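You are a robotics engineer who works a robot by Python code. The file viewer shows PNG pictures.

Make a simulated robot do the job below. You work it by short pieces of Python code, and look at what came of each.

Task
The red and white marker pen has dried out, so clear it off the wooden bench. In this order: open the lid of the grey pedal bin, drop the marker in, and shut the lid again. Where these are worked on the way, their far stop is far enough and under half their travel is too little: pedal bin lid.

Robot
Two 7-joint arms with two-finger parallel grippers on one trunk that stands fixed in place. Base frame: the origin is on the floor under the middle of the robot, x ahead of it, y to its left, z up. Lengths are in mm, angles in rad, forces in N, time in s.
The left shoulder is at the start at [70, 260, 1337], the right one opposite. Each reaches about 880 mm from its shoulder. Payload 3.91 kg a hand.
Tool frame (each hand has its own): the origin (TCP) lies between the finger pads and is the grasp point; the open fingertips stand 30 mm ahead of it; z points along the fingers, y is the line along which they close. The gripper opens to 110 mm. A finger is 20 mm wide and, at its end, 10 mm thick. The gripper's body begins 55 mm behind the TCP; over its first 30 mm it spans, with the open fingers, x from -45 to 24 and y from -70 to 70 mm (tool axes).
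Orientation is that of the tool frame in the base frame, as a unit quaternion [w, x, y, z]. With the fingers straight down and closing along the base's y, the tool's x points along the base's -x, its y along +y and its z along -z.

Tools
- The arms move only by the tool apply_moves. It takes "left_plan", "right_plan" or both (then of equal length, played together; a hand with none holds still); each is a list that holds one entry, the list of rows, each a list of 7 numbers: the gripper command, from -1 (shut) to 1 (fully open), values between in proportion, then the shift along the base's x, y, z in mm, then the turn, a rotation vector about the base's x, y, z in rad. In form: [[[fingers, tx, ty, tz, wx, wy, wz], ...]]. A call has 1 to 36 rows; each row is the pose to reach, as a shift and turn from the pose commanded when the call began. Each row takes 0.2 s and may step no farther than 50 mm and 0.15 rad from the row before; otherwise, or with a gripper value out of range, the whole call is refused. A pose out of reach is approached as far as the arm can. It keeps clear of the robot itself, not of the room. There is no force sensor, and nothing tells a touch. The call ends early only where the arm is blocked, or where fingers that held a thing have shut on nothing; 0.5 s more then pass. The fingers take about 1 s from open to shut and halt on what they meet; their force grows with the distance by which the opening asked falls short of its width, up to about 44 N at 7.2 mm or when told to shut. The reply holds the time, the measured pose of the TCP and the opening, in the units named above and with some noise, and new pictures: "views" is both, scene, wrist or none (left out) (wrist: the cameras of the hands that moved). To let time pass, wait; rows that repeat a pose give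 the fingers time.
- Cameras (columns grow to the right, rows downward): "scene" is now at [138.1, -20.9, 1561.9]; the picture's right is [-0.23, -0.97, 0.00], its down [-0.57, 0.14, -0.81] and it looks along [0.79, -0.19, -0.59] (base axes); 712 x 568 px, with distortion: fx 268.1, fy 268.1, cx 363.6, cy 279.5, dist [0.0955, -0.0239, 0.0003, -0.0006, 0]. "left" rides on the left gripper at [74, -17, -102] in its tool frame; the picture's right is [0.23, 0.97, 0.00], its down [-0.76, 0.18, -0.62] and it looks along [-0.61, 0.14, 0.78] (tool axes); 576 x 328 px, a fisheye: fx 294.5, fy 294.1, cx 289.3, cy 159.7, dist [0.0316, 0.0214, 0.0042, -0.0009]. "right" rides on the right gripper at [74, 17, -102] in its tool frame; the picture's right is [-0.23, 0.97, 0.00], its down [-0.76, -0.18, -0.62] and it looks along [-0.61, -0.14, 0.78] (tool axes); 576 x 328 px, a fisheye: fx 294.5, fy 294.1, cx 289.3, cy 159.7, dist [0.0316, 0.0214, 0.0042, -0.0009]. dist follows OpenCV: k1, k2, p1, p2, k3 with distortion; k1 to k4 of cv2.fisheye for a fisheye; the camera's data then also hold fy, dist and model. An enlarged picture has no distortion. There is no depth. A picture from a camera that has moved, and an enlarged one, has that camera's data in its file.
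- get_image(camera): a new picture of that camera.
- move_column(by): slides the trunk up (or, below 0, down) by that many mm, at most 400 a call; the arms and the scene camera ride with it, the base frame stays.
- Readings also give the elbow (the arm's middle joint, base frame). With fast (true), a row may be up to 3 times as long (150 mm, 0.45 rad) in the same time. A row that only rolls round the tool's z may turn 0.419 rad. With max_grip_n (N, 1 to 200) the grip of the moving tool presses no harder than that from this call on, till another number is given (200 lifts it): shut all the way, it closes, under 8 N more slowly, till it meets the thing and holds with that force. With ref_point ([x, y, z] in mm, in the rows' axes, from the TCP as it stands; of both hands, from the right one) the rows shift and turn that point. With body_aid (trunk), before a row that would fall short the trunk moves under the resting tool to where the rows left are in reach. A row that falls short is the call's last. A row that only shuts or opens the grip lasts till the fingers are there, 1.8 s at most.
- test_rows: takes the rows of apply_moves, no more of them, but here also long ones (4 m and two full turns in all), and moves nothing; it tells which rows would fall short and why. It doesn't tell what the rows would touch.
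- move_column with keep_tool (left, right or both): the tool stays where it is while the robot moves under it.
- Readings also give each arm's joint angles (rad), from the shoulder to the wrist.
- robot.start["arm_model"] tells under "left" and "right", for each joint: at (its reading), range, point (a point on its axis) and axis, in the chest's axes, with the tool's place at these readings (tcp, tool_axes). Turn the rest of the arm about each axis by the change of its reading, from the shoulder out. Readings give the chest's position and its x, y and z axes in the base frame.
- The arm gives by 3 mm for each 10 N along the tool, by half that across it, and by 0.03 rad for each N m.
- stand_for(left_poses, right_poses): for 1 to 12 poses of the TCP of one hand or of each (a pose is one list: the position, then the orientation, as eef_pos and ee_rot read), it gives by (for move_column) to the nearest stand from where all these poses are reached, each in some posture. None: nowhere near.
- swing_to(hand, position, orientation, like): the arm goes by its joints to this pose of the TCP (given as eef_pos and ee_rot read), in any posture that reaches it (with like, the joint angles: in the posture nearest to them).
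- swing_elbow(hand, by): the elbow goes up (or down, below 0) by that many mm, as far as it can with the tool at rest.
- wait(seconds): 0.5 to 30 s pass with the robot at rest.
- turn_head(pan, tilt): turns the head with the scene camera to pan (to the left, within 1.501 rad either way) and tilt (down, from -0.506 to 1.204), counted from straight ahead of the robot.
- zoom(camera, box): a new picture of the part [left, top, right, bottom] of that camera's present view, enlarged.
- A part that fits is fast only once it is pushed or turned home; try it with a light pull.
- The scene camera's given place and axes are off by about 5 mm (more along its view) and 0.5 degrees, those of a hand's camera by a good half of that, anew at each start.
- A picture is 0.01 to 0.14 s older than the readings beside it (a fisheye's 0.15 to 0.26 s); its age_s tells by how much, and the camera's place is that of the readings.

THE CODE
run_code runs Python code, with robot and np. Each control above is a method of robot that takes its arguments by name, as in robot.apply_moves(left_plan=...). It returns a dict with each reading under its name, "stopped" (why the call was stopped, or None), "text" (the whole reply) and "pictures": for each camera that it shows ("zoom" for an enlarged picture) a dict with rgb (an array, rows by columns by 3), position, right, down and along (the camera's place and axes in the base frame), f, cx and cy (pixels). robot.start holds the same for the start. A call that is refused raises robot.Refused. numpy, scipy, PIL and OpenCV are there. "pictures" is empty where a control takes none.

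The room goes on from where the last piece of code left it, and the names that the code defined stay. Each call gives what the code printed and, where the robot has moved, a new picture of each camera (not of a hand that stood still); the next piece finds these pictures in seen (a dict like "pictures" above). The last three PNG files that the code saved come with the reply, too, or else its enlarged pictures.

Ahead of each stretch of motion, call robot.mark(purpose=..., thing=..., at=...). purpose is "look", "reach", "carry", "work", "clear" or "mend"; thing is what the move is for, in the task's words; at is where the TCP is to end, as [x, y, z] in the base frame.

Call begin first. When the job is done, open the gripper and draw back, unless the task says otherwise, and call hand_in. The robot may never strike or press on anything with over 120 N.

Request:
begin()

```text
The code runs in /workdir/runs/start0.
clock: 0.0
left_eef_pos: [308.3, 74.1, 1644.2]
left_ee_rot: [0.0, -0.001, 1.0, -0.001]
left_grip_width: 110.0
left_joint angles: [2.911, 0.176, -2.145, 1.255, 0.733, 2.011, -1.478]
left_elbow: [174.0, 302.1, 1699.6]
right_eef_pos: [275.9, -153.5, 1600.3]
right_ee_rot: [0.0, 0.0, 1.0, 0.0]
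right_grip_width: 110.4
right_joint angles: [2.939, 0.396, -2.169, 1.578, 1.101, 2.011, -1.108]
right_elbow: [160.3, -383.5, 1687.9]
trunk travel left (down, up): [-847.0, 93.0]
chest position: [0.5, 1.8, 1337.7]
chest axes: [[1.0, 0.0, -0.0001], [0.0, 1.0, 0.0], [0.0001, 0.0, 1.0]]
head pan, tilt: [-0.232, 0.628]
at 0 s; pictures: scene, right, left
```

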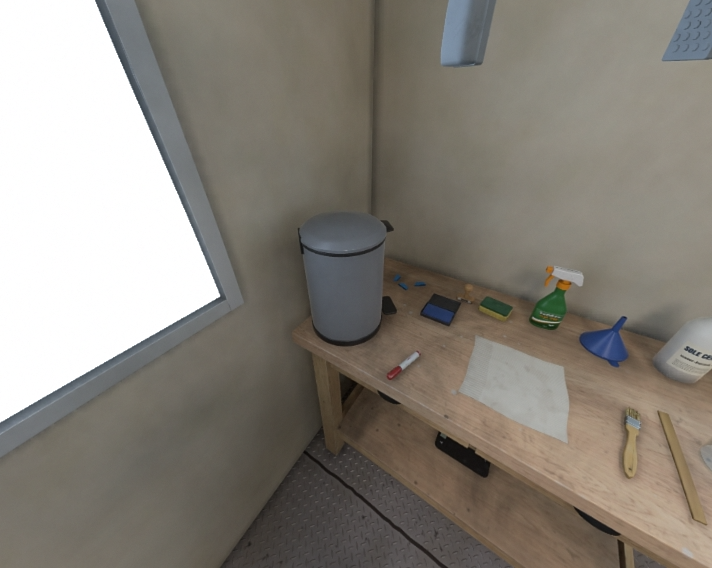

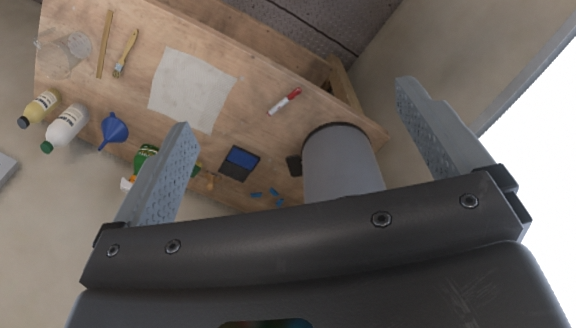

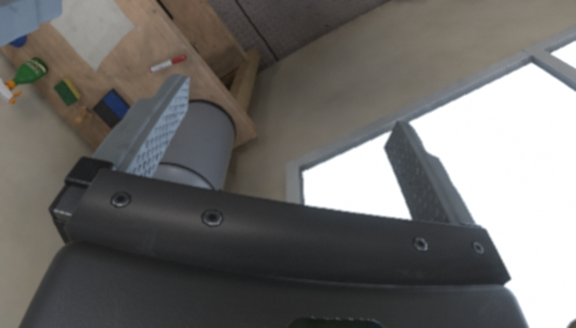

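```python
print(robot.start.keys())
print(robot.start['arm_model'])
for k,p in robot.start['pictures'].items():
    print(k,{a:b for a,b in p.items() if a!='rgb'})
z1=robot.zoom(camera='scene',box=[280,190,430,360])
z2=robot.zoom(camera='scene',box=[360,325,450,400])
z3=robot.zoom(camera='right',box=[250,70,400,220])
for z in (z1,z2,z3):
    print({a:(b if a!='rgb' else b.shape) for a,b in z['pictures']['zoom'].items()})
```

```text
dict_keys(['stopped', 'text', 'clock', 'left_eef_pos', 'left_ee_rot', 'left_grip_width', 'left_joint angles', 'left_elbow', 'right_eef_pos', 'right_ee_rot', 'right_grip_width', 'right_joint angles', 'right_elbow', 'trunk travel left (down, up)', 'chest position', 'chest axes', 'head pan, tilt', 'pictures', 'arm_model'])
{'left': {'at': [2.91086, 0.17593, -2.14449, 1.25454, 0.73269, 2.00992, -1.47864], 'range': [[-1.15192, 2.96706], [-0.40143, 2.56563], [-2.56563, 2.56563], [0.03491, 2.51327], [-1.46608, 1.46608], [-2.00713, 2.00713], [-3.00197, 3.00197]], 'point': [[69.9, 187.9, 0.1], [69.9, 260.2, 0.1], [95.4, 280.1, 108.9], [172.5, 300.8, 363.3], [313.9, 144.2, 464.8], [307.4, 74.3, 497.8], [307.4, 74.3, 442.8]], 'axis': [[0.0, -1.0, 0.0], [-0.9735, 0.0, 0.2287], [-0.2251, -0.175, -0.9585], [0.796, 0.5343, -0.2845], [-0.0392, -0.4236, -0.905], [0.9958, -0.0921, 0.0], [0.0, 0.0002, 1.0]], 'slides': [False, False, False, False, False, False, False], 'tcp': [307.4, 74.3, 307.8], 'tool_axes': [[-1.0, 0.0, 0.0], [0.0, 1.0, -0.0002], [0.0, -0.0002, -1.0]]}, 'right': {'at': [2.93931, 0.39671, -2.1691, 1.57865, 1.10078, 2.00992, -1.10741], 'range': [[-1.15192, 2.96706], [-0.40143, 2.56563], [-2.56563, 2.56563], [0.03491, 2.51327], [-1.46608, 1.46608], [-2.00713, 2.00713], [-3.00197, 3.00197]], 'point': [[69.9, -187.7, 0.1], [69.9, -260.1, 0.1], [90.9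, -304.0, 102.7], [159.0, -382.7, 348.2], [307.5, -216.9, 421.0], [276.1, -154.1, 453.9], [276.2, -154.1, 398.9]], 'axis': [[0.0, -1.0, 0.0], [0.9796, 0.0, -0.2008], [0.1852, -0.3864, 0.9036], [-0.7658, 0.5195, 0.3791], [0.19, -0.3804, 0.9051], [-0.8946, -0.4469, -0.0001], [0.0001, 0.0001, -1.0]], 'slides': [False, False, False, False, False, False, False], 'tcp': [276.2, -154.1, 263.9], 'tool_axes': [[-1.0, 0.0, -0.0001], [0.0, 1.0, 0.0001], [0.0001, 0.0001, -1.0]]}}
scene {'position': array([ 138.1,  -20.9, 1561.9]), 'right': array([-0.2301, -0.9732,  0.    ]), 'down': array([-0.5718,  0.1352, -0.8092]), 'along': array([ 0.7875, -0.1862, -0.5875]), 'f': 268.1, 'cx': 363.6, 'cy': 279.5, 'fy': 268.1, 'dist': array([ 0.0955, -0.0239,  0.0003, -0.0006,  0.    ]), 'model': 'radial', 'age_s': 0.027}
right {'position': array([ 202.8, -137.1, 1705.3]), 'right': array([2.263e-01, 9.740e-01, 1.000e-04]), 'down': array([ 0.7617, -0.1771,  0.6233]), 'along': array([ 0.6071, -0.1409, -0.7821]), 'f': 294.5, 'cx': 289.3, 'cy': 159.7, 'fy': 294.1, 'dist': array([ 0.0316,  0.0214,  0.0042, -0.0009]), 'model': 'fisheye', 'age_s': 0.203}
left {'position': array([ 233.5,   56.5, 1747.7]), 'right': array([-0.2267,  0.974 , -0.    ]), 'down': array([0.7619, 0.1774, 0.6228]), 'along': array([ 0.6066,  0.1412, -0.7823]), 'f': 294.5, 'cx': 289.3, 'cy': 159.7, 'fy': 294.1, 'dist': array([ 0.0316,  0.0214,  0.0042, -0.0009]), 'model': 'fisheye', 'age_s': 0.176}
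{'position': array([ 138.1,  -20.9, 1561.9]), 'right': array([-0.2301, -0.9732,  0.    ]), 'down': array([-0.5718,  0.1352, -0.8092]), 'along': array([ 0.7875, -0.1862, -0.5875]), 'f': 909.0, 'cx': 384.4, 'cy': 300.3, 'age_s': 0.027, 'rgb': (571, 712, 3)}
{'position': array([ 138.1,  -20.9, 1561.9]), 'right': array([-0.2301, -0.9732,  0.    ]), 'down': array([-0.5718,  0.1352, -0.8092]), 'along': array([ 0.7875, -0.1862, -0.5875]), 'f': 2083.9, 'cx': 37.8, 'cy': -349.4, 'age_s': 0.027, 'rgb': (571, 712, 3)}
{'position': array([ 202.8, -137.1, 1705.3]), 'right': array([2.263e-01, 9.740e-01, 1.000e-04]), 'down': array([ 0.7617, -0.1771,  0.6233]), 'along': array([ 0.6071, -0.1409, -0.7821]), 'f': 1056.8, 'cx': 147.1, 'cy': 346.4, 'age_s': 0.203, 'rgb': (576, 576, 3)}
at 0 s; pictures: 002_zoom.png, 003_zoom.png, 004_zoom.png
```

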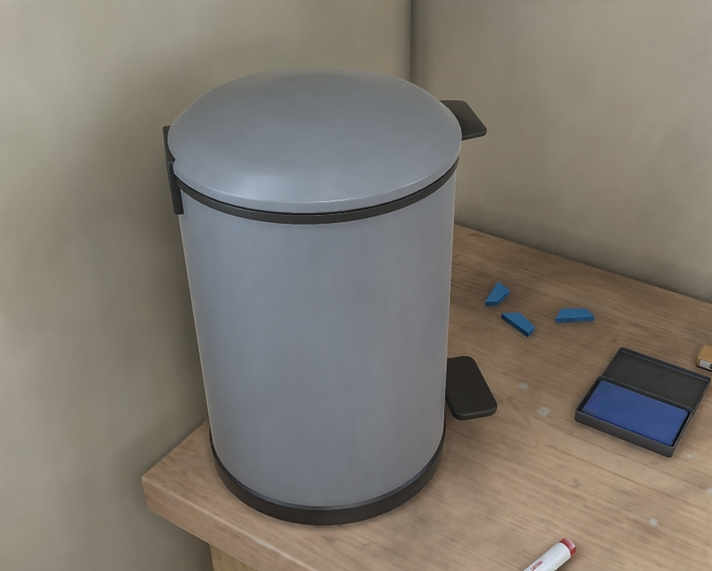

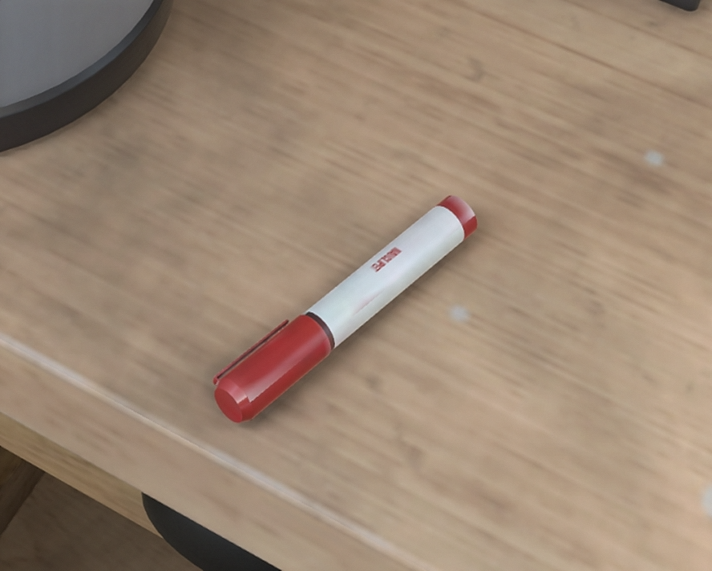

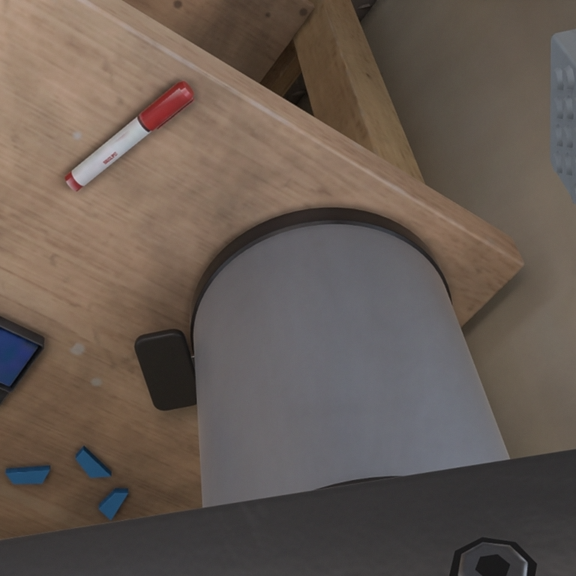

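```python
z4=robot.zoom(camera='left',box=[130,30,280,180])
z5=robot.zoom(camera='scene',box=[365,280,415,325])
z6=robot.zoom(camera='scene',box=[290,200,400,270])
for z in (z4,z5,z6):
    print({a:(b if a!='rgb' else b.shape) for a,b in z['pictures']['zoom'].items()})
```

```text
{'position': array([ 233.5,   56.5, 1747.7]), 'right': array([-0.2267,  0.974 , -0.    ]), 'down': array([0.7619, 0.1774, 0.6228]), 'along': array([ 0.6066,  0.1412, -0.7823]), 'f': 959.3, 'cx': 606.2, 'cy': 498.6, 'age_s': 0.176, 'rgb': (576, 576, 3)}
{'position': array([ 138.1,  -20.9, 1561.9]), 'right': array([-0.2301, -0.9732,  0.    ]), 'down': array([-0.5718,  0.1352, -0.8092]), 'along': array([ 0.7875, -0.1862, -0.5875]), 'f': 3412.3, 'cx': 20.9, 'cy': -6.8, 'age_s': 0.027, 'rgb': (571, 712, 3)}
{'position': array([ 138.1,  -20.9, 1561.9]), 'right': array([-0.2301, -0.9732,  0.    ]), 'down': array([-0.5718,  0.1352, -0.8092]), 'along': array([ 0.7875, -0.1862, -0.5875]), 'f': 1745.3, 'cx': 475.5, 'cy': 572.6, 'age_s': 0.027, 'rgb': (571, 712, 3)}
at 0 s; pictures: 005_zoom.png, 006_zoom.png, 007_zoom.png
```

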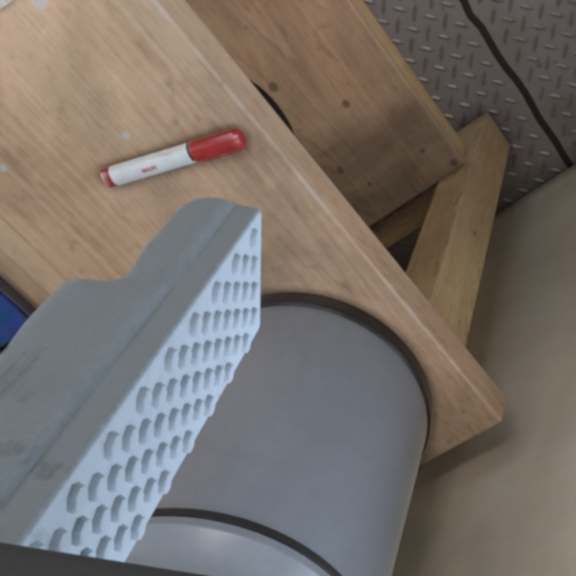

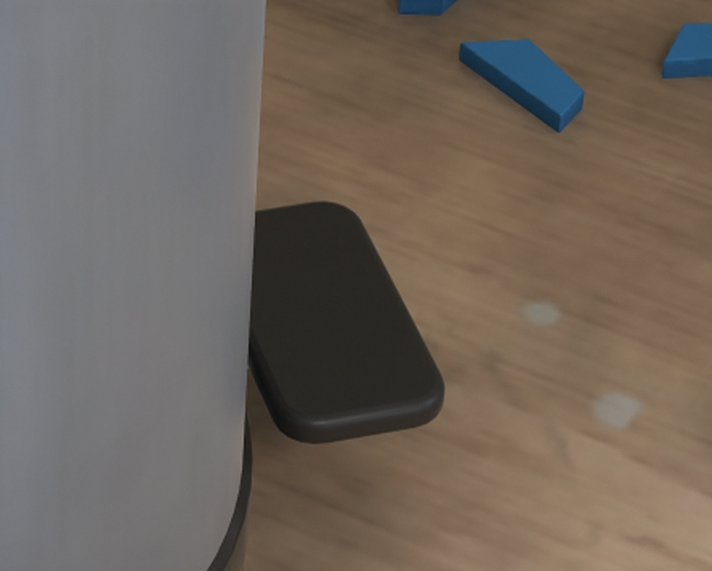

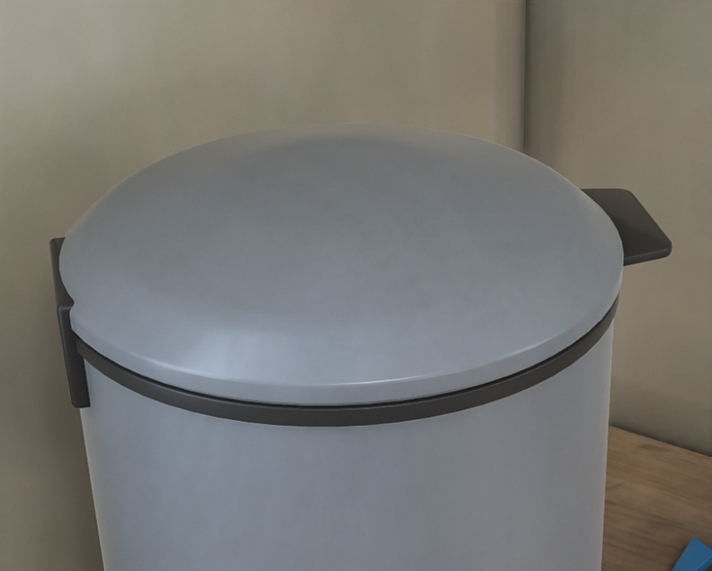

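```python
import cv2
from scipy.spatial.transform import Rotation as R
from scipy.optimize import least_squares
np.set_printoptions(precision=2,suppress=True,linewidth=150)
def Z(z): return z['pictures']['zoom']
def ray(p,u,v):
    fx=p['f']; fy=p.get('fy',fx)
    K=np.array([[fx,0,p['cx']],[0,fy,p['cy']],[0,0,1.]])
    pt=np.array([[[u,v]]],float)
    if 'dist' in p:
        if p['model']=='fisheye': x,y=cv2.fisheye.undistortPoints(pt,K,np.array(p['dist']))[0,0]
        else: x,y=cv2.undistortPoints(pt,K,np.array(p['dist']))[0,0]
    else: x,y=(u-p['cx'])/fx,(v-p['cy'])/fy
    d=x*p['right']+y*p['down']+p['along']
    return np.array(p['position'],float),d/np.linalg.norm(d)
def proj(p,X):
    X=np.atleast_2d(np.array(X,float))-p['position']
    c=np.stack([X@p['right'],X@p['down'],X@p['along']],1)
    fx=p['f']; fy=p.get('fy',fx)
    K=np.array([[fx,0,p['cx']],[0,fy,p['cy']],[0,0,1.]])
    if 'dist' in p:
        if p['model']=='fisheye': return cv2.fisheye.projectPoints(c[None],np.zeros(3),np.zeros(3),K,np.array(p['dist']))[0][0]
        return cv2.projectPoints(c,np.zeros(3),np.zeros(3),K,np.array(p['dist']))[0][:,0]
    return np.stack([c[:,0]/c[:,2]*fx+p['cx'],c[:,1]/c[:,2]*fy+p['cy']],1)
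def tri(*obs):
    A=np.zeros((3,3));b=np.zeros(3);rs=[ray(*o) for o in obs]
    for o,d in rs:
        M=np.eye(3)-np.outer(d,d);A+=M;b+=M@o
    X=np.linalg.solve(A,b)
    return X,[round(float(np.linalg.norm(np.cross(X-o,d))),1) for o,d in rs]
def onz(p,u,v,z):
    o,d=ray(p,u,v); return o+d*(z-o[2])/d[2]
print('cap end',tri((Z(z2),232,403),(Z(z3),188,90),(Z(z4),244,139)))
print('tail',tri((Z(z2),463,211),(Z(z3),70,184),(Z(z4),103,177)))
print('mid',tri((Z(z2),320,329),(Z(z3),144,123),(Z(z4),190,152)))
print('spot',tri((Z(z2),459,314),(Z(z3),77,135),(Z(z4),125,135)))
print('corner',tri((Z(z1),142,478),(Z(z3),523,263),(Z(z4),503,417)))
print('spot2',tri((Z(z5),617,409),(Z(z3),77,349)))
print('spot3',tri((Z(z5),541,314),(Z(z3),96,381)))
print('pedal c1',tri((Z(z5),436,397),(Z(z3),139,342)))
print('pedal c2',tri((Z(z5),348,208),(Z(z3),158,407)))
```

```text
cap end (array([ 582.31, -195.41,  873.41]), [7.0, 6.4, 1.1])
tail (array([ 643.28, -315.64,  879.43]), [6.6, 6.7, 3.8])
mid (array([ 599.92, -237.54,  882.83]), [6.3, 5.9, 3.2])
spot (array([ 604.44, -298.79,  867.62]), [6.5, 6.3, 3.2])
corner (array([830.22,  78.23, 867.47]), [7.1, 6.5, 0.7])
spot2 (array([ 838.28, -364.29,  860.79]), [7.7, 7.7])
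spot3 (array([ 882.3 , -356.02,  862.82]), [7.9, 7.9])
pedal c1 (array([ 803.95, -291.12,  912.33]), [8.0, 8.0])
pedal c2 (array([ 887.66, -291.77,  913.59]), [8.3, 8.3])
at 0 s; pictures: none, as the robot has not moved
```

```python
from PIL import Image
def save(p,name,scale=1,pts=None):
    im=np.ascontiguousarray(p['rgb']).copy()
    if scale!=1: im=cv2.resize(im,None,fx=scale,fy=scale,interpolation=cv2.INTER_CUBIC)
    if pts is not None:
        for u,v in proj(p,pts):
            if abs(u)<5000 and abs(v)<5000: cv2.circle(im,(int(round((u+.5)*scale-.5)),int(round((v+.5)*scale-.5))),1,(255,0,0),-1)
    Image.fromarray(im).save(name)
zt=865
def fitc(P):
    P=np.array(P)[:,:2]
    r=least_squares(lambda a:np.linalg.norm(P-a[:2],axis=1)-a[2],[840,-120,120]);return r.x,r.fun
base=[(211,450),(217,472),(235,495),(262,513),(300,523),(335,525),(375,517),(410,499),(434,474),(443,450)]
print(fitc([onz(Z(z1),u,v,zt) for u,v in base]))
rim=[(80,356),(110,378),(160,401),(230,419),(320,427),(400,423),(480,409),(550,382),(595,347),(614,319)]
for z in (1190,1210,1220,1230,1240,1250):
    print(z,fitc([onz(Z(z6),u,v,z) for u,v in rim]))
S=robot.start['pictures']['scene']
for n,(u,v) in dict(corner=(292,333),front=(690,568),back1=(387,257),back2=(660,340)).items(): print(n,onz(S,u,v,zt))
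print('wall floor',onz(S,222,567,0),onz(S,321,430,0))
```

```text
(array([ 845.97, -126.17,  125.87]), array([ 0.48,  0.1 , -0.51,  0.04, -0.88,  0.27,  0.52,  0.45,  0.26, -0.73]))
1190 (array([ 875.94, -131.97,  130.45]), array([ 1.09, -0.04, -0.7 , -0.8 , -0.64, -0.17,  1.27,  1.31, -0.36, -0.97]))
1210 (array([ 836.26, -126.  ,  123.44]), array([ 1.04, -0.04, -0.66, -0.76, -0.61, -0.16,  1.21,  1.24, -0.34, -0.91]))
1220 (array([ 816.42, -123.01,  119.93]), array([ 1.01, -0.04, -0.64, -0.74, -0.59, -0.16,  1.17,  1.21, -0.33, -0.89]))
1230 (array([ 796.58, -120.02,  116.42]), array([ 0.98, -0.04, -0.63, -0.71, -0.57, -0.15,  1.14,  1.17, -0.32, -0.86]))
1240 (array([ 776.74, -117.04,  112.92]), array([ 0.95, -0.03, -0.61, -0.69, -0.56, -0.15,  1.1 ,  1.14, -0.31, -0.84]))
1250 (array([ 756.9 , -114.05,  109.41]), array([ 0.92, -0.03, -0.59, -0.67, -0.54, -0.14,  1.07,  1.1 , -0.3 , -0.81]))
corner [823.93  70.15 865.  ]
front [ 122.36 -594.16  865.  ]
back1 [1231.55 -399.58  865.  ]
back2 [  534.75 -1087.94   865.  ]
wall floor [512.72 453.69   0.  ] [913.8   36.32  -0.  ]
at 0 s; pictures: none, as the robot has not moved
```

```python
z7=robot.zoom(camera='scene',box=[200,380,400,568])
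z8=robot.zoom(camera='scene',box=[285,220,330,260])
z9=robot.zoom(camera='scene',box=[362,208,407,248])
```

```text
at 0 s; pictures: 008_zoom.png, 009_zoom.png, 010_zoom.png
```

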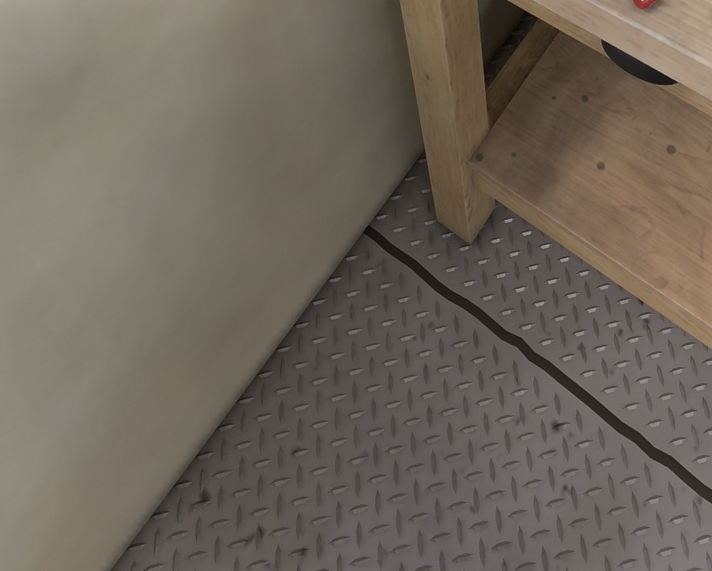

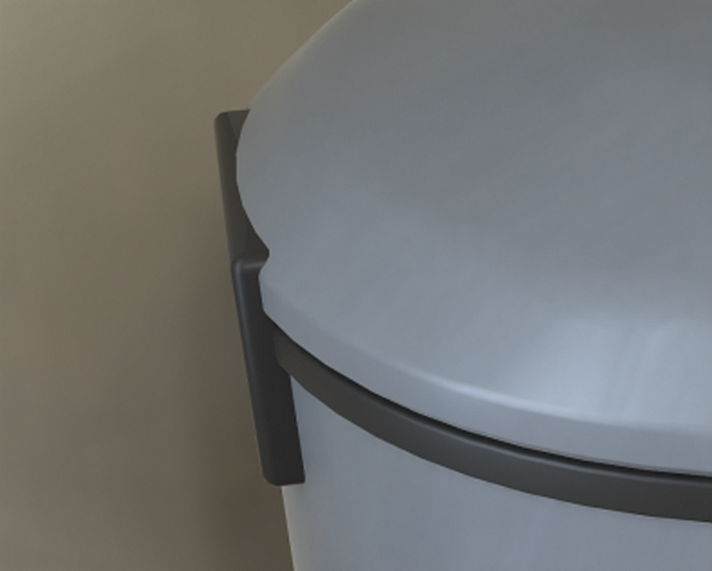

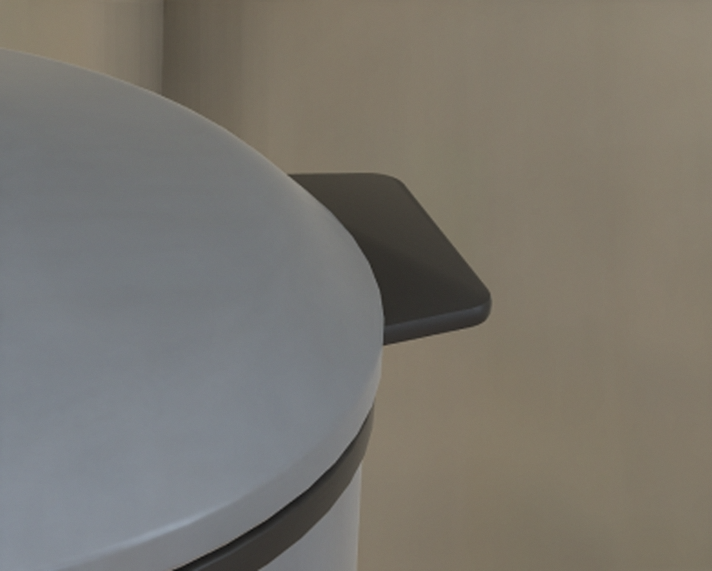

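```python
for uv in [(110,570),(240,395),(365,230),(422,155),(520,25)]: print(onz(Z(z7),*uv,0))
print('leg',onz(Z(z7),470,242,0))
for z in (1215,1225,1235):
    print(z,'tab',onz(Z(z9),492,300,z),onz(Z(z9),396,174,z),onz(Z(z9),385,325,z),onz(Z(z9),290,175,z),'hinge',onz(Z(z8),216,116,z),onz(Z(z8),234,262,z))
AM=robot.start['arm_model']
def fk(hand,q,chest=np.array([0.5,1.8,1337.7]),allpts=False):
    m=AM[hand];Rm=np.eye(3);t=np.zeros(3);pts=[]
    for i in range(7):
        a=np.array(m['axis'][i]);a=a/np.linalg.norm(a);p=np.array(m['point'][i])
        pts.append(Rm@p+t+chest)
        Ri=R.from_rotvec(a*(q[i]-m['at'][i])).as_matrix()
        t=Rm@(p-Ri@p)+t;Rm=Rm@Ri
    P=Rm@np.array(m['tcp'])+t+chest;O=Rm@np.array(m['tool_axes']).T
    return (P,O,np.array(pts)) if allpts else (P,O)
for h in ('left','right'):
    P,O,pts=fk(h,np.zeros(7),np.zeros(3),True);print(h,P,'\n',O,'\n',pts)
    m=AM[h];Rm=np.eye(3)
    for i in range(7):
        a=np.array(m['axis'][i]);print(Rm@a);Rm=Rm@R.from_rotvec(a*(0-m['at'][i])).as_matrix()
```

```text
[507.35 469.08   0.  ]
[654.41 319.     0.  ]
[831.61 133.43   0.  ]
[929.34  30.71   0.  ]
[1134.18 -182.7     0.  ]
leg [775.12 -28.9    0.  ]
1215 tab [ 829.13 -276.64 1215.  ] [ 894.32 -276.37 1215.  ] [ 823.03 -251.72 1215.  ] [ 899.15 -253.6  1215.  ] hinge [ 900.5    -0.57 1215.  ] [ 833.03   -1.49 1215.  ]
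1225 tab [ 809.21 -269.27 1225.  ] [ 872.52 -269.01 1225.  ] [ 803.28 -245.06 1225.  ] [ 877.21 -246.89 1225.  ] hinge [ 878.52   -1.16 1225.  ] [ 812.99   -2.05 1225.  ]
1235 tab [ 789.29 -261.9  1235.  ] [ 850.72 -261.64 1235.  ] [ 783.54 -238.41 1235.  ] [ 855.28 -240.18 1235.  ] hinge [ 856.54   -1.74 1235.  ] [ 792.96   -2.61 1235.  ]
left [  69.99  260.2  -877.86] 
 [[-1. -0.  0.]
 [-0.  1. -0.]
 [-0. -0. -1.]] 
 [[  69.9   187.9     0.1 ]
 [  69.9   260.2     0.1 ]
 [  69.96  260.23 -113.41]
 [ 101.02  260.17 -378.22]
 [  69.96  260.15 -610.29]
 [  69.96  260.18 -687.86]
 [  69.97  260.18 -742.86]]
[ 0. -1.  0.]
[ 1.  0. -0.]
[-0.  0.  1.]
[ 0. -1.  0.]
[ 1.  0. -0.]
[ 0. -1.  0.]
[0. 0. 1.]
right [  70.08 -260.13 -877.95] 
 [[-1. -0.  0.]
 [-0.  1. -0.]
 [-0. -0. -1.]] 
 [[  69.9  -187.7     0.1 ]
 [  69.9  -260.1     0.1 ]
 [  69.94 -260.13 -113.46]
 [ 100.96 -260.16 -378.29]
 [  69.94 -260.17 -610.42]
 [  70.03 -260.19 -687.95]
 [  70.08 -260.11 -742.95]]
[ 0. -1.  0.]
[-1.  0. -0.]
[ 0. -0. -1.]
[-0. -1.  0.]
[-1.  0. -0.]
[-0. -1.  0.]
[ 0. -0. -1.]
at 0 s; pictures: none, as the robot has not moved
```

```python
def ori(az,tilt,camtop=False,roll=0):
    az,tilt=np.radians(az),np.radians(tilt)
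    z=np.array([np.sin(tilt)*np.cos(az),np.sin(tilt)*np.sin(az),-np.cos(tilt)])
    y=np.array([-np.sin(az),np.cos(az),0])*(-1 if camtop else 1)
    return np.stack([np.cross(y,z),y,z],1)@R.from_rotvec([0,0,np.radians(roll)]).as_matrix()
def quat(O):
    q=R.from_matrix(O).as_quat();return [float(q[3]),*map(float,q[:3])]
def mat(q): return R.from_quat([*q[1:],q[0]]).as_matrix()
def ik(h,P,O,q0,zc,w=0.3):
    rg=np.array(AM[h]['range']);ch=np.array([.5,1.8,zc]);q0=np.clip(q0,rg[:,0]+1e-3,rg[:,1]-1e-3)
    def f(q):
        p,o=fk(h,q,ch);return np.r_[p-P,300*R.from_matrix(o@O.T).as_rotvec(),w*(q-q0)]
    r=least_squares(f,q0,bounds=(rg[:,0],rg[:,1]))
    return r.x,np.linalg.norm(r.fun[:6]),fk(h,r.x,ch,True)[2][3]
for zc in (1150,1200,1240):
  print('zc',zc)
  for ct in (False,True):
    Og=ori(-63,32,ct);Pg=np.array([603,-240,874])-28*Og[:,2]
    Od=ori(-18,80,ct);Pd=np.array([790,-155,1280])
    Op=ori(32,55,ct);Pp=np.array([828,-280,885])-30*Op[:,2]
    for n,h,P,O in (('g','left',Pg,Og),('d','left',Pd,Od),('p','right',Pp,Op)):
        q,e,el=ik(h,P,O,np.array([1.1,.2,-1.2,.8,0,.5,(2 if ct else -1.2)]),zc)
        sh=np.array([70,262 if h=='left' else -258,zc])
        print(ct,n,q,round(e,1),el,round(np.linalg.norm(P-190*O[:,2]-sh)))
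    if zc==1150: print(robot.stand_for(left_poses=[[*map(float,Pg),*quat(Og)],[*map(float,Pd),*quat(Od)]],right_poses=[[*map(float,Pp),*quat(Op)]])['text'])
```

```text
zc 1150
False g [ 1.28 -0.4  -0.89  0.67 -1.16 -0.64  1.09] 0.0 [ 400.34   91.93 1070.68] 631
False d [ 1.57 -0.4  -0.62  0.68 -0.05 -0.87  0.66] 0.0 [ 411.56   97.65 1176.45] 670
False p [ 1.1   0.46 -0.55  0.82 -0.92 -0.27  0.73] 0.0 [ 390.51 -413.25 1017.18] 632
by: -100.0
True g [ 0.6  -0.4  -0.62  1.39 -0.18 -1.4   3.  ] 102.4 [283.57  97.59 882.48] 631
True d [ 1.26 -0.4  -0.48  1.19  0.42 -1.06  3.  ] 88.9 [ 405.34  100.99 1072.71] 670
True p [ 0.99  0.09  0.56  0.84 -0.89 -1.06  3.  ] 0.0 [ 398.06 -308.33  964.95] 632
by: -100.0
zc 1200
False g [ 1.17 -0.4  -0.88  0.65 -1.04 -0.69  0.94] 0.0 [ 390.33   92.19 1086.52] 640
False d [ 1.43 -0.4  -0.62  0.79  0.08 -0.87  0.52] 0.0 [ 411.69   97.53 1176.37] 660
False p [ 1.04  0.42 -0.5   0.72 -0.86 -0.24  0.59] 0.0 [ 387.83 -399.02 1046.53] 645
True g [ 0.58 -0.4  -0.55  1.27 -0.28 -1.28  3.  ] 85.5 [280.5   99.19 929.09] 640
True d [ 1.17 -0.4  -0.5   1.2   0.42 -1.    3.  ] 79.7 [ 396.54  100.4  1092.33] 660
True p [ 0.94  0.15  0.43  0.72 -0.85 -0.86  3.  ] 0.0 [ 388.45 -326.15 1004.17] 645
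zc 1240
False g [ 1.19 -0.4  -1.12  0.57 -0.95 -0.48  1.01] 0.0 [ 388.39   88.52 1126.62] 650
False d [ 1.33 -0.4  -0.64  0.83  0.16 -0.84  0.44] 0.0 [ 407.61   97.2  1183.34] 654
False p [ 1.02  0.37 -0.47  0.58 -0.81 -0.19  0.45] 0.0 [ 390.22 -383.37 1078.18] 658
True g [ 0.59 -0.4  -0.5   1.15 -0.35 -1.19  3.  ] 71.9 [282.72 100.39 970.1 ] 650
True d [ 1.1  -0.4  -0.51  1.21  0.42 -0.94  3.  ] 73.5 [ 387.91  100.16 1109.36] 654
True p [ 0.94  0.2   0.29  0.58 -0.8  -0.68  3.  ] 0.0 [ 386.29 -340.82 1046.32] 658
at 0 s; pictures: scene
```

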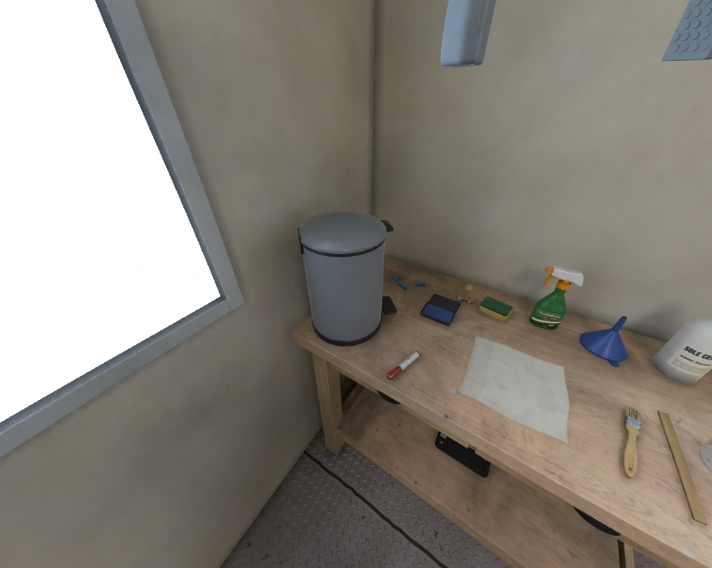

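```python
HY,HZ=-6,1218
def arc(P0,O0,th,H=None):
    H=np.array([0,HY,HZ]) if H is None else H
    Rr=R.from_rotvec([-np.radians(th),0,0]).as_matrix()
    return H+Rr@(P0-H),Rr@O0
Pc=np.array(robot.start['right_eef_pos']);Oc=mat(robot.start['right_ee_rot'])
def row(g,P,O,P0,O0): return [float(g),*map(float,P-P0),*map(float,R.from_matrix(O@O0.T).as_rotvec())]
for roll in (90,-90):
    O0=ori(18,90,False,roll);P0=np.array([820,-274,1222.]);print(roll,'tool x',O0[:,0])
    Ppre=P0-100*O0[:,2]
    for seed in ([.6,.3,-.4,1.4,0,-.3,roll/60],[1.5,.6,-1.5,1.3,0,-.3,roll/60]):
        q=np.array(seed)
        for n,(P,O) in [('pre',(Ppre,O0))]+[(t,arc(P0,O0,t)) for t in (0,40,80)]:
            q,e,el=ik('right',P,O,q,1337.7);print(n,q,round(e,1),el)
    q=np.array(robot.start['right_joint angles'])
    for s in np.linspace(0,1,21)[1:]:
        q,e,el=ik('right',Pc+s*(Ppre-Pc),R.from_rotvec(s*R.from_matrix(O0@Oc.T).as_rotvec()).as_matrix()@Oc,q,1337.7)
        if round(s*20)%4==0: print(' path',q,round(e,1),el)
    rows=[row(0,Ppre,O0,Pc,Oc)]+[row(0,*arc(P0,O0,t),Pc,Oc) for t in (0,20,40,60,80,90)]
    print(robot.test_rows(right_plan=[rows])['text'])
```

```text
90 tool x [-0.31  0.95 -0.  ]
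pre [ 0.6   0.5  -0.14  1.7  -0.48 -0.45  2.33] 0.0 [ 284.78 -435.76 1079.54]
0 [ 0.83  0.36 -0.25  1.29 -0.39 -0.32  2.16] 0.0 [ 354.61 -385.19 1120.39]
40 [ 1.3   0.35 -0.48  1.29 -0.71 -0.79  1.98] 0.0 [ 424.39 -375.84 1266.97]
80 [ 1.72  0.01 -0.83  0.86 -0.75 -1.    1.61] 0.0 [ 441.73 -238.55 1414.42]
pre [ 1.06  0.94 -1.22  1.72  0.15 -0.39  2.82] 0.0 [ 292.52 -545.52 1226.82]
0 [ 1.17  0.68 -1.23  1.31  0.09 -0.24  2.82] 0.0 [ 362.3  -474.04 1226.47]
40 [ 1.68  0.57 -1.36  1.32 -0.53 -0.5   2.61] 0.0 [ 402.59 -436.62 1382.46]
80 [ 2.    0.02 -1.53  0.79 -0.89 -0.52  2.28] 0.0 [ 414.6  -235.1  1496.34]
 path [ 2.78  0.43 -2.34  1.4   1.47  2.01 -0.85] 83.8 [ 214.46 -396.15 1660.89]
 path [ 2.46  0.45 -2.35  0.96  1.47  2.01 -1.  ] 173.1 [ 307.01 -403.96 1596.53]
 path [ 1.89  0.31 -2.27  0.03  1.47  1.81 -1.35] 205.0 [ 426.25 -350.31 1432.92]
 path [ 1.57  0.5  -2.57  0.03  1.4   0.89 -1.73] 198.7 [ 409.8  -426.17 1310.07]
 path [ 1.23  0.4  -2.57  0.03  1.08  0.07 -2.1 ] 145.3 [ 397.2  -389.51 1195.92]
right hand would fall short: row 1, 2, 3, 4, 5, 6, 7 (row 1: joint 5, 6 at its end (1 is at the shoulder); short by 575.0 mm and 1.833 rad; another posture of the arm reaches the last pose; with body_aid the robot looks for a place from which the rows are in reach)
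-90 tool x [ 0.31 -0.95 -0.  ]
pre [ 0.61  0.52 -0.18  1.7  -0.45 -0.44 -0.79] 0.0 [ 283.72 -443.09 1083.85]
0 [ 0.84  0.38 -0.29  1.29 -0.37 -0.31 -0.95] 0.0 [ 354.25 -390.43 1123.05]
40 [ 1.31  0.37 -0.51  1.29 -0.71 -0.77 -1.14] 0.0 [ 423.79 -379.66 1270.48]
80 [ 1.73  0.01 -0.84  0.85 -0.76 -0.99 -1.5 ] 0.0 [ 441.18 -239.12 1417.17]
pre [ 1.09  0.94 -1.25  1.72  0.17 -0.39 -0.31] 0.0 [ 293.46 -546.41 1231.11]
0 [ 1.19  0.69 -1.26  1.31  0.1  -0.25 -0.31] 0.0 [ 362.98 -475.02 1230.21]
40 [ 1.7   0.57 -1.39  1.32 -0.52 -0.49 -0.52] 0.0 [ 401.79 -437.07 1386.47]
80 [ 2.01  0.02 -1.56  0.8  -0.89 -0.5  -0.84] 0.0 [ 413.39 -234.39 1498.82]
 path [ 2.95  0.17 -2.57  1.42  1.47  2.01 -1.42] 86.2 [ 169.09 -306.59 1701.22]
 path [ 2.66  0.11 -2.57  1.01  1.47  2.01 -1.87] 217.9 [ 267.3  -284.76 1661.33]
 path [ 2.06  0.15 -2.57  0.03  1.47  2.01 -2.82] 266.6 [ 414.44 -297.97 1493.38]
 path [ 1.99  0.17 -2.57  0.03  1.47  2.01 -3.  ] 336.4 [ 424.34 -304.03 1467.33]
 path [ 1.93  0.14 -2.57  0.03  1.47  2.01 -3.  ] 462.7 [ 432.69 -292.72 1445.97]
right hand would fall short: row 1, 2, 3, 4, 5, 6, 7 (row 1: joint 1, 6 at its end (1 is at the shoulder); short by 583.0 mm and 2.217 rad; another posture of the arm reaches the last pose; with body_aid the robot looks for a place from which the rows are in reach)
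at 0 s; pictures: scene
```

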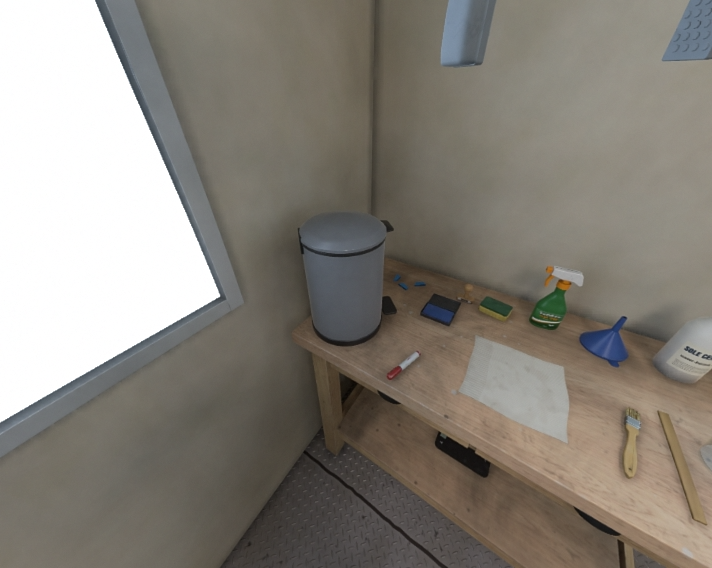

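```python
O0=ori(18,90,False,-90);P0=np.array([820,-274,1222.])
Ppre=P0-150*O0[:,2]
qs=np.array(robot.start['right_joint angles'])
for seed in ([.5,.5,-.2,1.8,-.4,-.4,-.8],[.8,.8,-.8,1.8,0,-.4,-.5],[1.1,1,-1.25,1.8,0.2,-.4,-.3]):
    q,e,el=ik('right',Ppre,O0,np.array(seed),1337.7);print(q,e,el)
    for s in np.linspace(0,1,11):
        P,O=fk('right',qs+s*(q-qs));d=(Ppre-Pc)/np.linalg.norm(Ppre-Pc)
        print('  ',P,O[:,2],round(np.linalg.norm(np.cross(P-Pc,d))),round(np.linalg.norm((P+30*O[:,2])[:2]-[846,-126])))
```

```text
[ 0.49  0.61 -0.13  1.87 -0.47 -0.47 -0.69] 0.00013622168936078654 [ 244.86 -473.07 1077.83]
   [ 276.92 -152.24 1601.63] [ 0. -0. -1.] 2 570
   [ 272.23  -95.82 1580.12] [-0.34  0.22 -0.91] 61 585
   [ 271.47  -53.93 1583.66] [-0.62  0.41 -0.67] 99 599
   [ 288.84  -28.34 1603.13] [-0.76  0.56 -0.33] 122 591
   [ 331.54  -19.9  1624.3 ] [-0.73  0.68  0.03] 146 551
   [ 398.71  -28.92 1631.74] [-0.55  0.75  0.36] 175 479
   [ 482.07  -55.36 1612.41] [-0.24  0.78  0.58] 202 383
   [ 567.79  -98.87 1558.57] [0.13 0.75 0.65] 209 279
   [ 639.19 -158.69 1469.54] [0.5  0.66 0.56] 182 192
   [ 679.91 -233.37 1352.51] [0.79 0.51 0.32] 113 169
   [ 677.34 -320.35 1222.  ] [0.95 0.31 0.  ] 0 232
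[ 0.73  0.96 -0.77  1.88 -0.01 -0.43 -0.44] 8.63282016272426e-05 [ 244.15 -555.55 1177.8 ]
   [ 276.92 -152.24 1601.63] [ 0. -0. -1.] 2 570
   [ 281.92 -112.94 1580.31] [-0.32  0.25 -0.91] 45 574
   [ 292.91  -83.17 1579.5 ] [-0.57  0.46 -0.68] 75 573
   [ 320.5   -65.4  1589.85] [-0.68  0.64 -0.35] 99 552
   [ 368.83  -61.22 1598.7 ] [-0.64  0.77  0.  ] 125 504
   [ 435.22  -71.45 1593.5 ] [-0.44  0.84  0.31] 154 432
   [ 511.24  -96.17 1564.89] [-0.14  0.85  0.5 ] 176 343
   [ 584.95 -134.9  1508.75] [0.21 0.8  0.56] 177 255
   [ 643.66 -186.51 1427.05] [0.55 0.69 0.47] 150 190
   [ 676.62 -249.18 1327.48] [0.81 0.52 0.27] 90 181
   [ 677.34 -320.35 1222.  ] [0.95 0.31 0.  ] 0 232
[ 1.04  1.06 -1.27  1.88  0.23 -0.44 -0.32] 6.432215905885174e-05 [ 256.81 -574.26 1239.99]
   [ 276.92 -152.24 1601.63] [ 0. -0. -1.] 2 570
   [ 285.3  -120.86 1581.34] [-0.3   0.25 -0.92] 38 570
   [ 300.65  -95.59 1578.4 ] [-0.52  0.49 -0.7 ] 65 563
   [ 331.32  -79.61 1584.42] [-0.62  0.68 -0.39] 90 537
   [ 380.3   -75.31 1588.37] [-0.57  0.82 -0.06] 117 489
   [ 444.86  -84.23 1579.42] [-0.38  0.9   0.23] 146 418
   [ 517.41 -107.04 1549.38] [-0.09  0.9   0.42] 166 335
   [ 587.29 -143.52 1494.61] [0.24 0.84 0.48] 167 252
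   [ 643.13 -192.63 1416.72] [0.56 0.72 0.41] 141 191
   [ 675.17 -252.47 1322.38] [0.81 0.54 0.24] 84 183
   [ 677.34 -320.35 1222.  ] [ 0.95  0.31 -0.  ] 0 232
at 0 s; pictures: none, as the robot has not moved
```

```python
def slerp(Oa,Ob,s): return R.from_rotvec(s*R.from_matrix(Ob@Oa.T).as_rotvec()).as_matrix()@Oa
def bez(pts,s):
    pts=[np.array(p,float) for p in pts]
    while len(pts)>1: pts=[a+(b-a)*s for a,b in zip(pts[:-1],pts[1:])]
    return pts[0]
for via in ([520,-260,1600],[450,-350,1560],[560,-200,1560],[480,-236,1411]):
  for pw in (1,2):
    path=[(bez([Pc,via,Ppre],s),slerp(Oc,O0,s**pw)) for s in np.linspace(0,1,25)[1:]]
    q=qs.copy();em=0
    for P,O in path:
        q,e,el=ik('right',P,O,q,1337.7);em=max(em,e)
    rows=[row(0,P,O,Pc,Oc) for P,O in path]+[row(0,*arc(P0,O0,t),Pc,Oc) for t in (0,20,40,60,80,90)]
    print(via,pw,round(em),q,el,'\n   ',robot.test_rows(right_plan=[rows])['text'])
```

```text
[520, -260, 1600] 1 464 [ 1.94  0.16 -2.57  0.03  1.47  2.01 -3.  ] [ 431.08 -301.12 1448.36] 
    right hand would fall short: row 1, 2, 3, 4, 5, 6, 7, 8, 9, 10, 11, 12, 13, 14, 15, 16, 17, 18, 19, 20, 21, 22, 23, 24, 25, 26, 27, 28, 29, 30 (row 1: joint 1, 6 at its end (1 is at the shoulder); short by 11.0 mm and 0.052 rad; another posture of the arm reaches the last pose; with body_aid the robot looks for a place from which the rows are in reach)
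[520, -260, 1600] 2 464 [ 1.94  0.16 -2.57  0.03  1.47  2.01 -3.  ] [ 431.08 -301.12 1448.36] 
    right hand would fall short: row 5, 6, 7, 8, 9, 10, 11, 12, 13, 14, 15, 16, 17, 18, 19, 20, 21, 22, 23, 24, 25, 26, 27, 28, 29, 30 (row 5: joint 3, 6 at its end (1 is at the shoulder); short by 4.0 mm and 0.017 rad; another posture of the arm reaches the last pose; with body_aid the robot looks for a place from which the rows are in reach)
[450, -350, 1560] 1 464 [ 1.94  0.16 -2.57  0.03  1.47  2.01 -3.  ] [ 431.08 -301.12 1448.36] 
    right hand would fall short: row 1, 2, 3, 4, 5, 6, 7, 8, 9, 10, 11, 12, 13, 14, 15, 16, 17, 18, 19, 20, 21, 22, 23, 24, 25, 26, 27, 28, 29, 30 (row 1: joint 1, 6 at its end (1 is at the shoulder); short by 15.0 mm and 0.07 rad; another posture of the arm reaches the last pose; with body_aid the robot looks for a place from which the rows are in reach)
[450, -350, 1560] 2 464 [ 1.94  0.16 -2.57  0.03  1.47  2.01 -3.  ] [ 431.08 -301.12 1448.36] 
    right hand would fall short: row 2, 3, 4, 5, 6, 7, 8, 9, 10, 11, 12, 13, 14, 15, 16, 17, 18, 19, 20, 21, 22, 23, 24, 25, 26, 27, 28, 29, 30 (row 2: joint 1, 6 at its end (1 is at the shoulder); short by 11.0 mm and 0.017 rad; another posture of the arm reaches the last pose; with body_aid the robot looks for a place from which the rows are in reach)
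[560, -200, 1560] 1 464 [ 1.94  0.16 -2.57  0.03  1.47  2.01 -3.  ] [ 431.08 -301.12 1448.36] 
    right hand would fall short: row 1, 2, 3, 4, 5, 6, 7, 8, 9, 10, 11, 12, 13, 14, 15, 16, 17, 18, 19, 20, 21, 22, 23, 24, 25, 26, 27, 28, 29, 30 (row 1: joint 1, 6 at its end (1 is at the shoulder); short by 10.0 mm and 0.052 rad; another posture of the arm reaches the last pose; with body_aid the robot looks for a place from which the rows are in reach)
[560, -200, 1560] 2 464 [ 1.94  0.16 -2.57  0.03  1.47  2.01 -3.  ] [ 431.08 -301.12 1448.36] 
    right hand would fall short: row 6, 7, 8, 9, 10, 11, 12, 13, 14, 15, 16, 17, 18, 19, 20, 21, 22, 23, 24, 25, 26, 27, 28, 29, 30 (row 6: joint 3, 5, 6 at its end (1 is at the shoulder); short by 23.0 mm and 0.052 rad; another posture of the arm reaches the last pose; with body_aid the robot looks for a place from which the rows are in reach)
[480, -236, 1411] 1 464 [ 1.94  0.16 -2.57  0.03  1.47  2.01 -3.  ] [ 431.08 -301.12 1448.36] 
    right hand would fall short: row 1, 2, 3, 4, 5, 6, 7, 8, 9, 10, 11, 12, 13, 14, 15, 16, 17, 18, 19, 20, 21, 22, 23, 24, 25, 26, 27, 28, 29, 30 (row 1: joint 1, 6 at its end (1 is at the shoulder); short by 4.0 mm and 0.017 rad; another posture of the arm reaches the last pose; with body_aid the robot looks for a place from which the rows are in reach)
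[480, -236, 1411] 2 464 [ 1.94  0.16 -2.57  0.03  1.47  2.01 -3.  ] [ 431.08 -301.12 1448.36] 
    right hand would fall short: row 3, 4, 5, 6, 7, 8, 9, 10, 11, 12, 13, 14, 15, 16, 17, 18, 19, 20, 21, 22, 23, 24, 25, 26, 27, 28, 29, 30 (row 3: joint 5, 6 at its end (1 is at the shoulder); short by 16.0 mm and 0.017 rad; another posture of the arm reaches the last pose; with body_aid the robot looks for a place from which the rows are in reach)
at 0 s; pictures: scene
```

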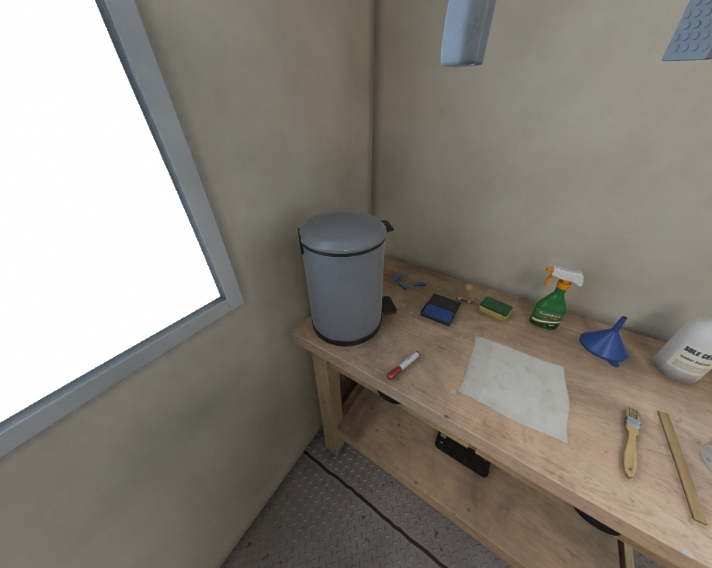

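```python
Ppre=P0-180*O0[:,2]
q,e,el=ik('right',Ppre,O0,np.array([.9,1,-1.1,1.9,0.2,-.4,-.3]),1337.7);print(q,e,el)
robot.mark(purpose='reach',thing='pedal bin lid',at=[float(v) for v in P0])
try:
    r=robot.swing_to(hand='right',position=[float(v) for v in Ppre],orientation=quat(O0),like=[float(v) for v in q])
    print(r['text'])
except robot.Refused as ex: print('refused',ex)
```

```text
[ 0.89  1.11 -1.1   1.97  0.19 -0.45 -0.36] 6.394767484016537e-05 [ 228.62 -585.29 1227.4 ]
clock: 4.6
left_eef_pos: [308.6, 73.8, 1644.1]
left_ee_rot: [0.0, -0.001, 1.0, -0.001]
left_grip_width: 110.0
left_joint angles: [2.909, 0.176, -2.142, 1.251, 0.731, 2.012, -1.478]
left_elbow: [174.0, 302.1, 1699.6]
right_eef_pos: [649.2, -329.3, 1221.3]
right_ee_rot: [0.573, -0.571, 0.416, -0.416]
right_grip_width: 110.4
right_joint angles: [0.86, 1.1, -1.059, 1.977, 0.18, -0.454, -0.374]
right_elbow: [227.1, -584.3, 1220.4]
trunk travel left (down, up): [-847.0, 93.0]
chest position: [0.6, 1.6, 1337.2]
chest axes: [[1.0, 0.0, -0.0002], [0.0, 1.0, 0.0002], [0.0002, -0.0002, 1.0]]
head pan, tilt: [-0.232, 0.628]
at 5 s; pictures: scene, right
```

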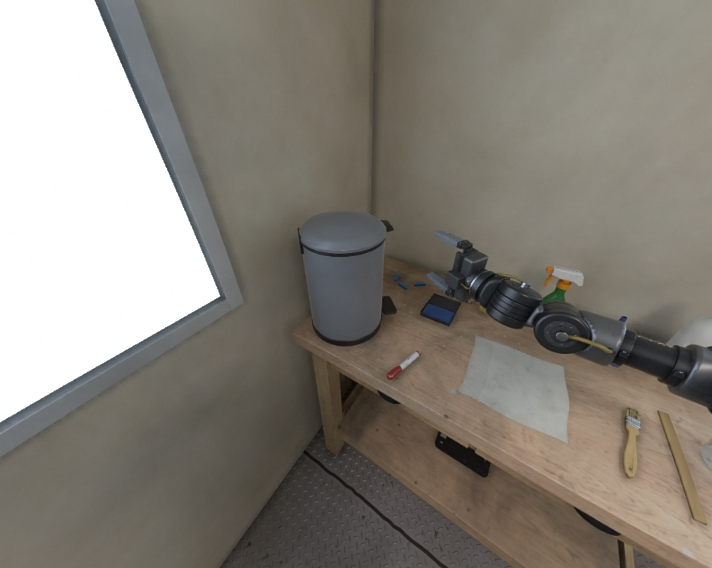

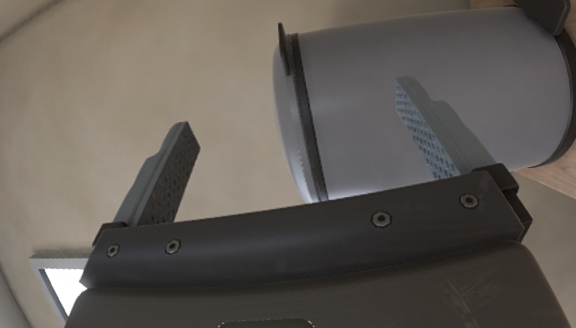

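```python
r1=r;seen1=seen
a1=robot.zoom(camera='right',box=[240,5,340,105])
a2=robot.zoom(camera='right',box=[250,10,450,210])
a3=robot.zoom(camera='scene',box=[415,220,515,305])
for z in (a1,a2,a3):
    print({a:(b if a!='rgb' else b.shape) for a,b in z['pictures']['zoom'].items()})
```

```text
{'position': array([ 574. , -431.1, 1206. ]), 'right': array([-0.07,  0.22, -0.97]), 'down': array([-0.83,  0.53,  0.18]), 'along': array([0.56, 0.82, 0.14]), 'f': 1473.4, 'cx': 283.8, 'cy': 852.9, 'age_s': 0.201, 'rgb': (576, 576, 3)}
{'position': array([ 574. , -431.1, 1206. ]), 'right': array([-0.07,  0.22, -0.97]), 'down': array([-0.83,  0.53,  0.18]), 'along': array([0.56, 0.82, 0.14]), 'f': 721.1, 'cx': 104.8, 'cy': 439.2, 'age_s': 0.201, 'rgb': (576, 576, 3)}
{'position': array([ 138.2,  -21.2, 1561.4]), 'right': array([-0.23, -0.97, -0.  ]), 'down': array([-0.57,  0.14, -0.81]), 'along': array([ 0.79, -0.19, -0.59]), 'f': 1811.5, 'cx': -315.1, 'cy': 399.0, 'age_s': 0.025, 'rgb': (571, 712, 3)}
at 5 s; pictures: 028_zoom.png, 029_zoom.png, 030_zoom.png
```

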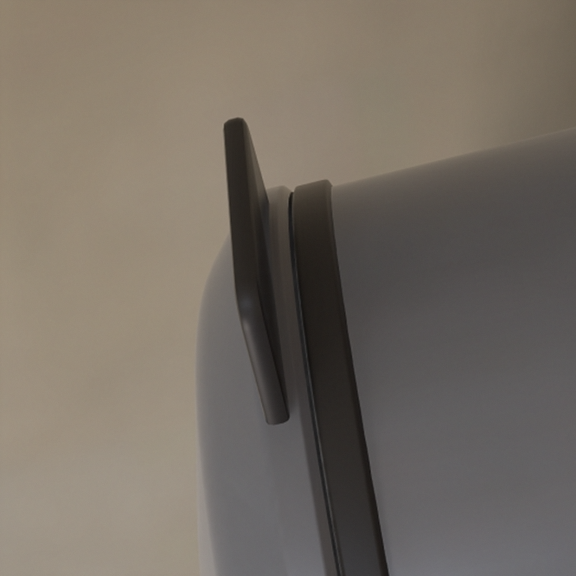

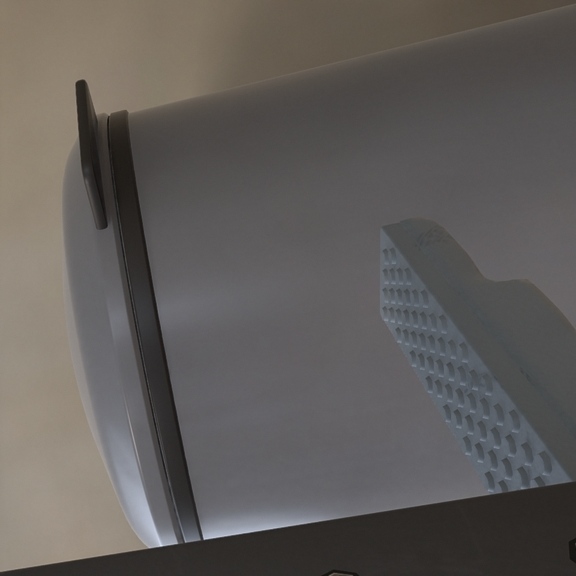

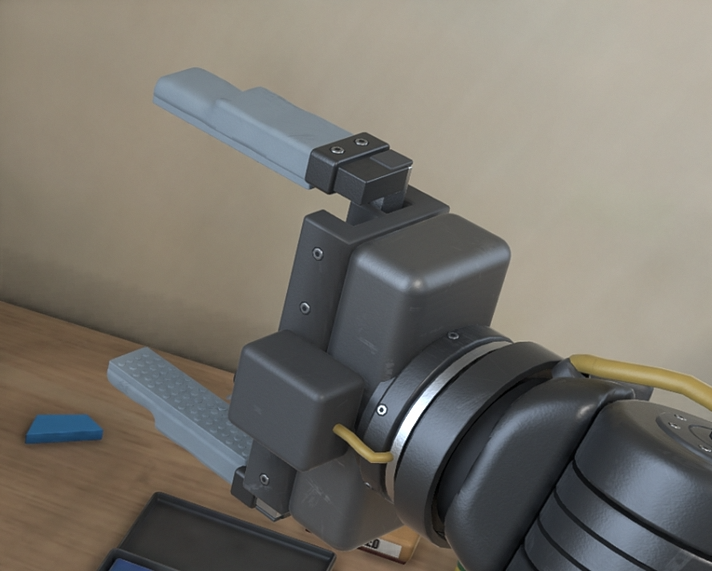

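```python
a4=robot.zoom(camera='right',box=[150,105,220,175])
a5=robot.zoom(camera='right',box=[375,60,445,130])
a6=robot.zoom(camera='right',box=[476,0,576,100])
for z in (a4,a5,a6):
    print({a:(b if a!='rgb' else b.shape) for a,b in z['pictures']['zoom'].items()})
Pr=np.array(r1['right_eef_pos']);Or=mat(r1['right_ee_rot'])
tips=np.array([Pr+Or@np.array([x,y,30]) for y in (-55.2,55.2) for x in (10,-10)])
for z in (a3,a4,a5): print(proj(Z(z),tips))
```

```text
{'position': array([ 574. , -431.1, 1206. ]), 'right': array([-0.07,  0.22, -0.97]), 'down': array([-0.83,  0.53,  0.18]), 'along': array([0.56, 0.82, 0.14]), 'f': 2110.1, 'cx': 1081.1, 'cy': 441.5, 'age_s': 0.201, 'rgb': (576, 576, 3)}
{'position': array([ 574. , -431.1, 1206. ]), 'right': array([-0.07,  0.22, -0.97]), 'down': array([-0.83,  0.53,  0.18]), 'along': array([0.56, 0.82, 0.14]), 'f': 1921.4, 'cx': -575.4, 'cy': 756.9, 'age_s': 0.201, 'rgb': (576, 576, 3)}
{'position': array([ 574. , -431.1, 1206. ]), 'right': array([-0.07,  0.22, -0.97]), 'down': array([-0.83,  0.53,  0.18]), 'along': array([0.56, 0.82, 0.14]), 'f': 736.7, 'cx': -538.0, 'cy': 684.6, 'age_s': 0.201, 'rgb': (576, 576, 3)}
[[172.3   61.36]
 [130.54  74.04]
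 [127.44 317.48]
 [ 88.97 332.04]]
[[ 336.2   141.16]
 [ 448.7   358.82]
 [1908.07 -191.63]
 [1904.63   75.72]]
[[-1253.69   483.42]
 [-1151.25   681.62]
 [  177.61   180.38]
 [  174.48   423.83]]
at 5 s; pictures: 031_zoom.png, 032_zoom.png, 033_zoom.png
```

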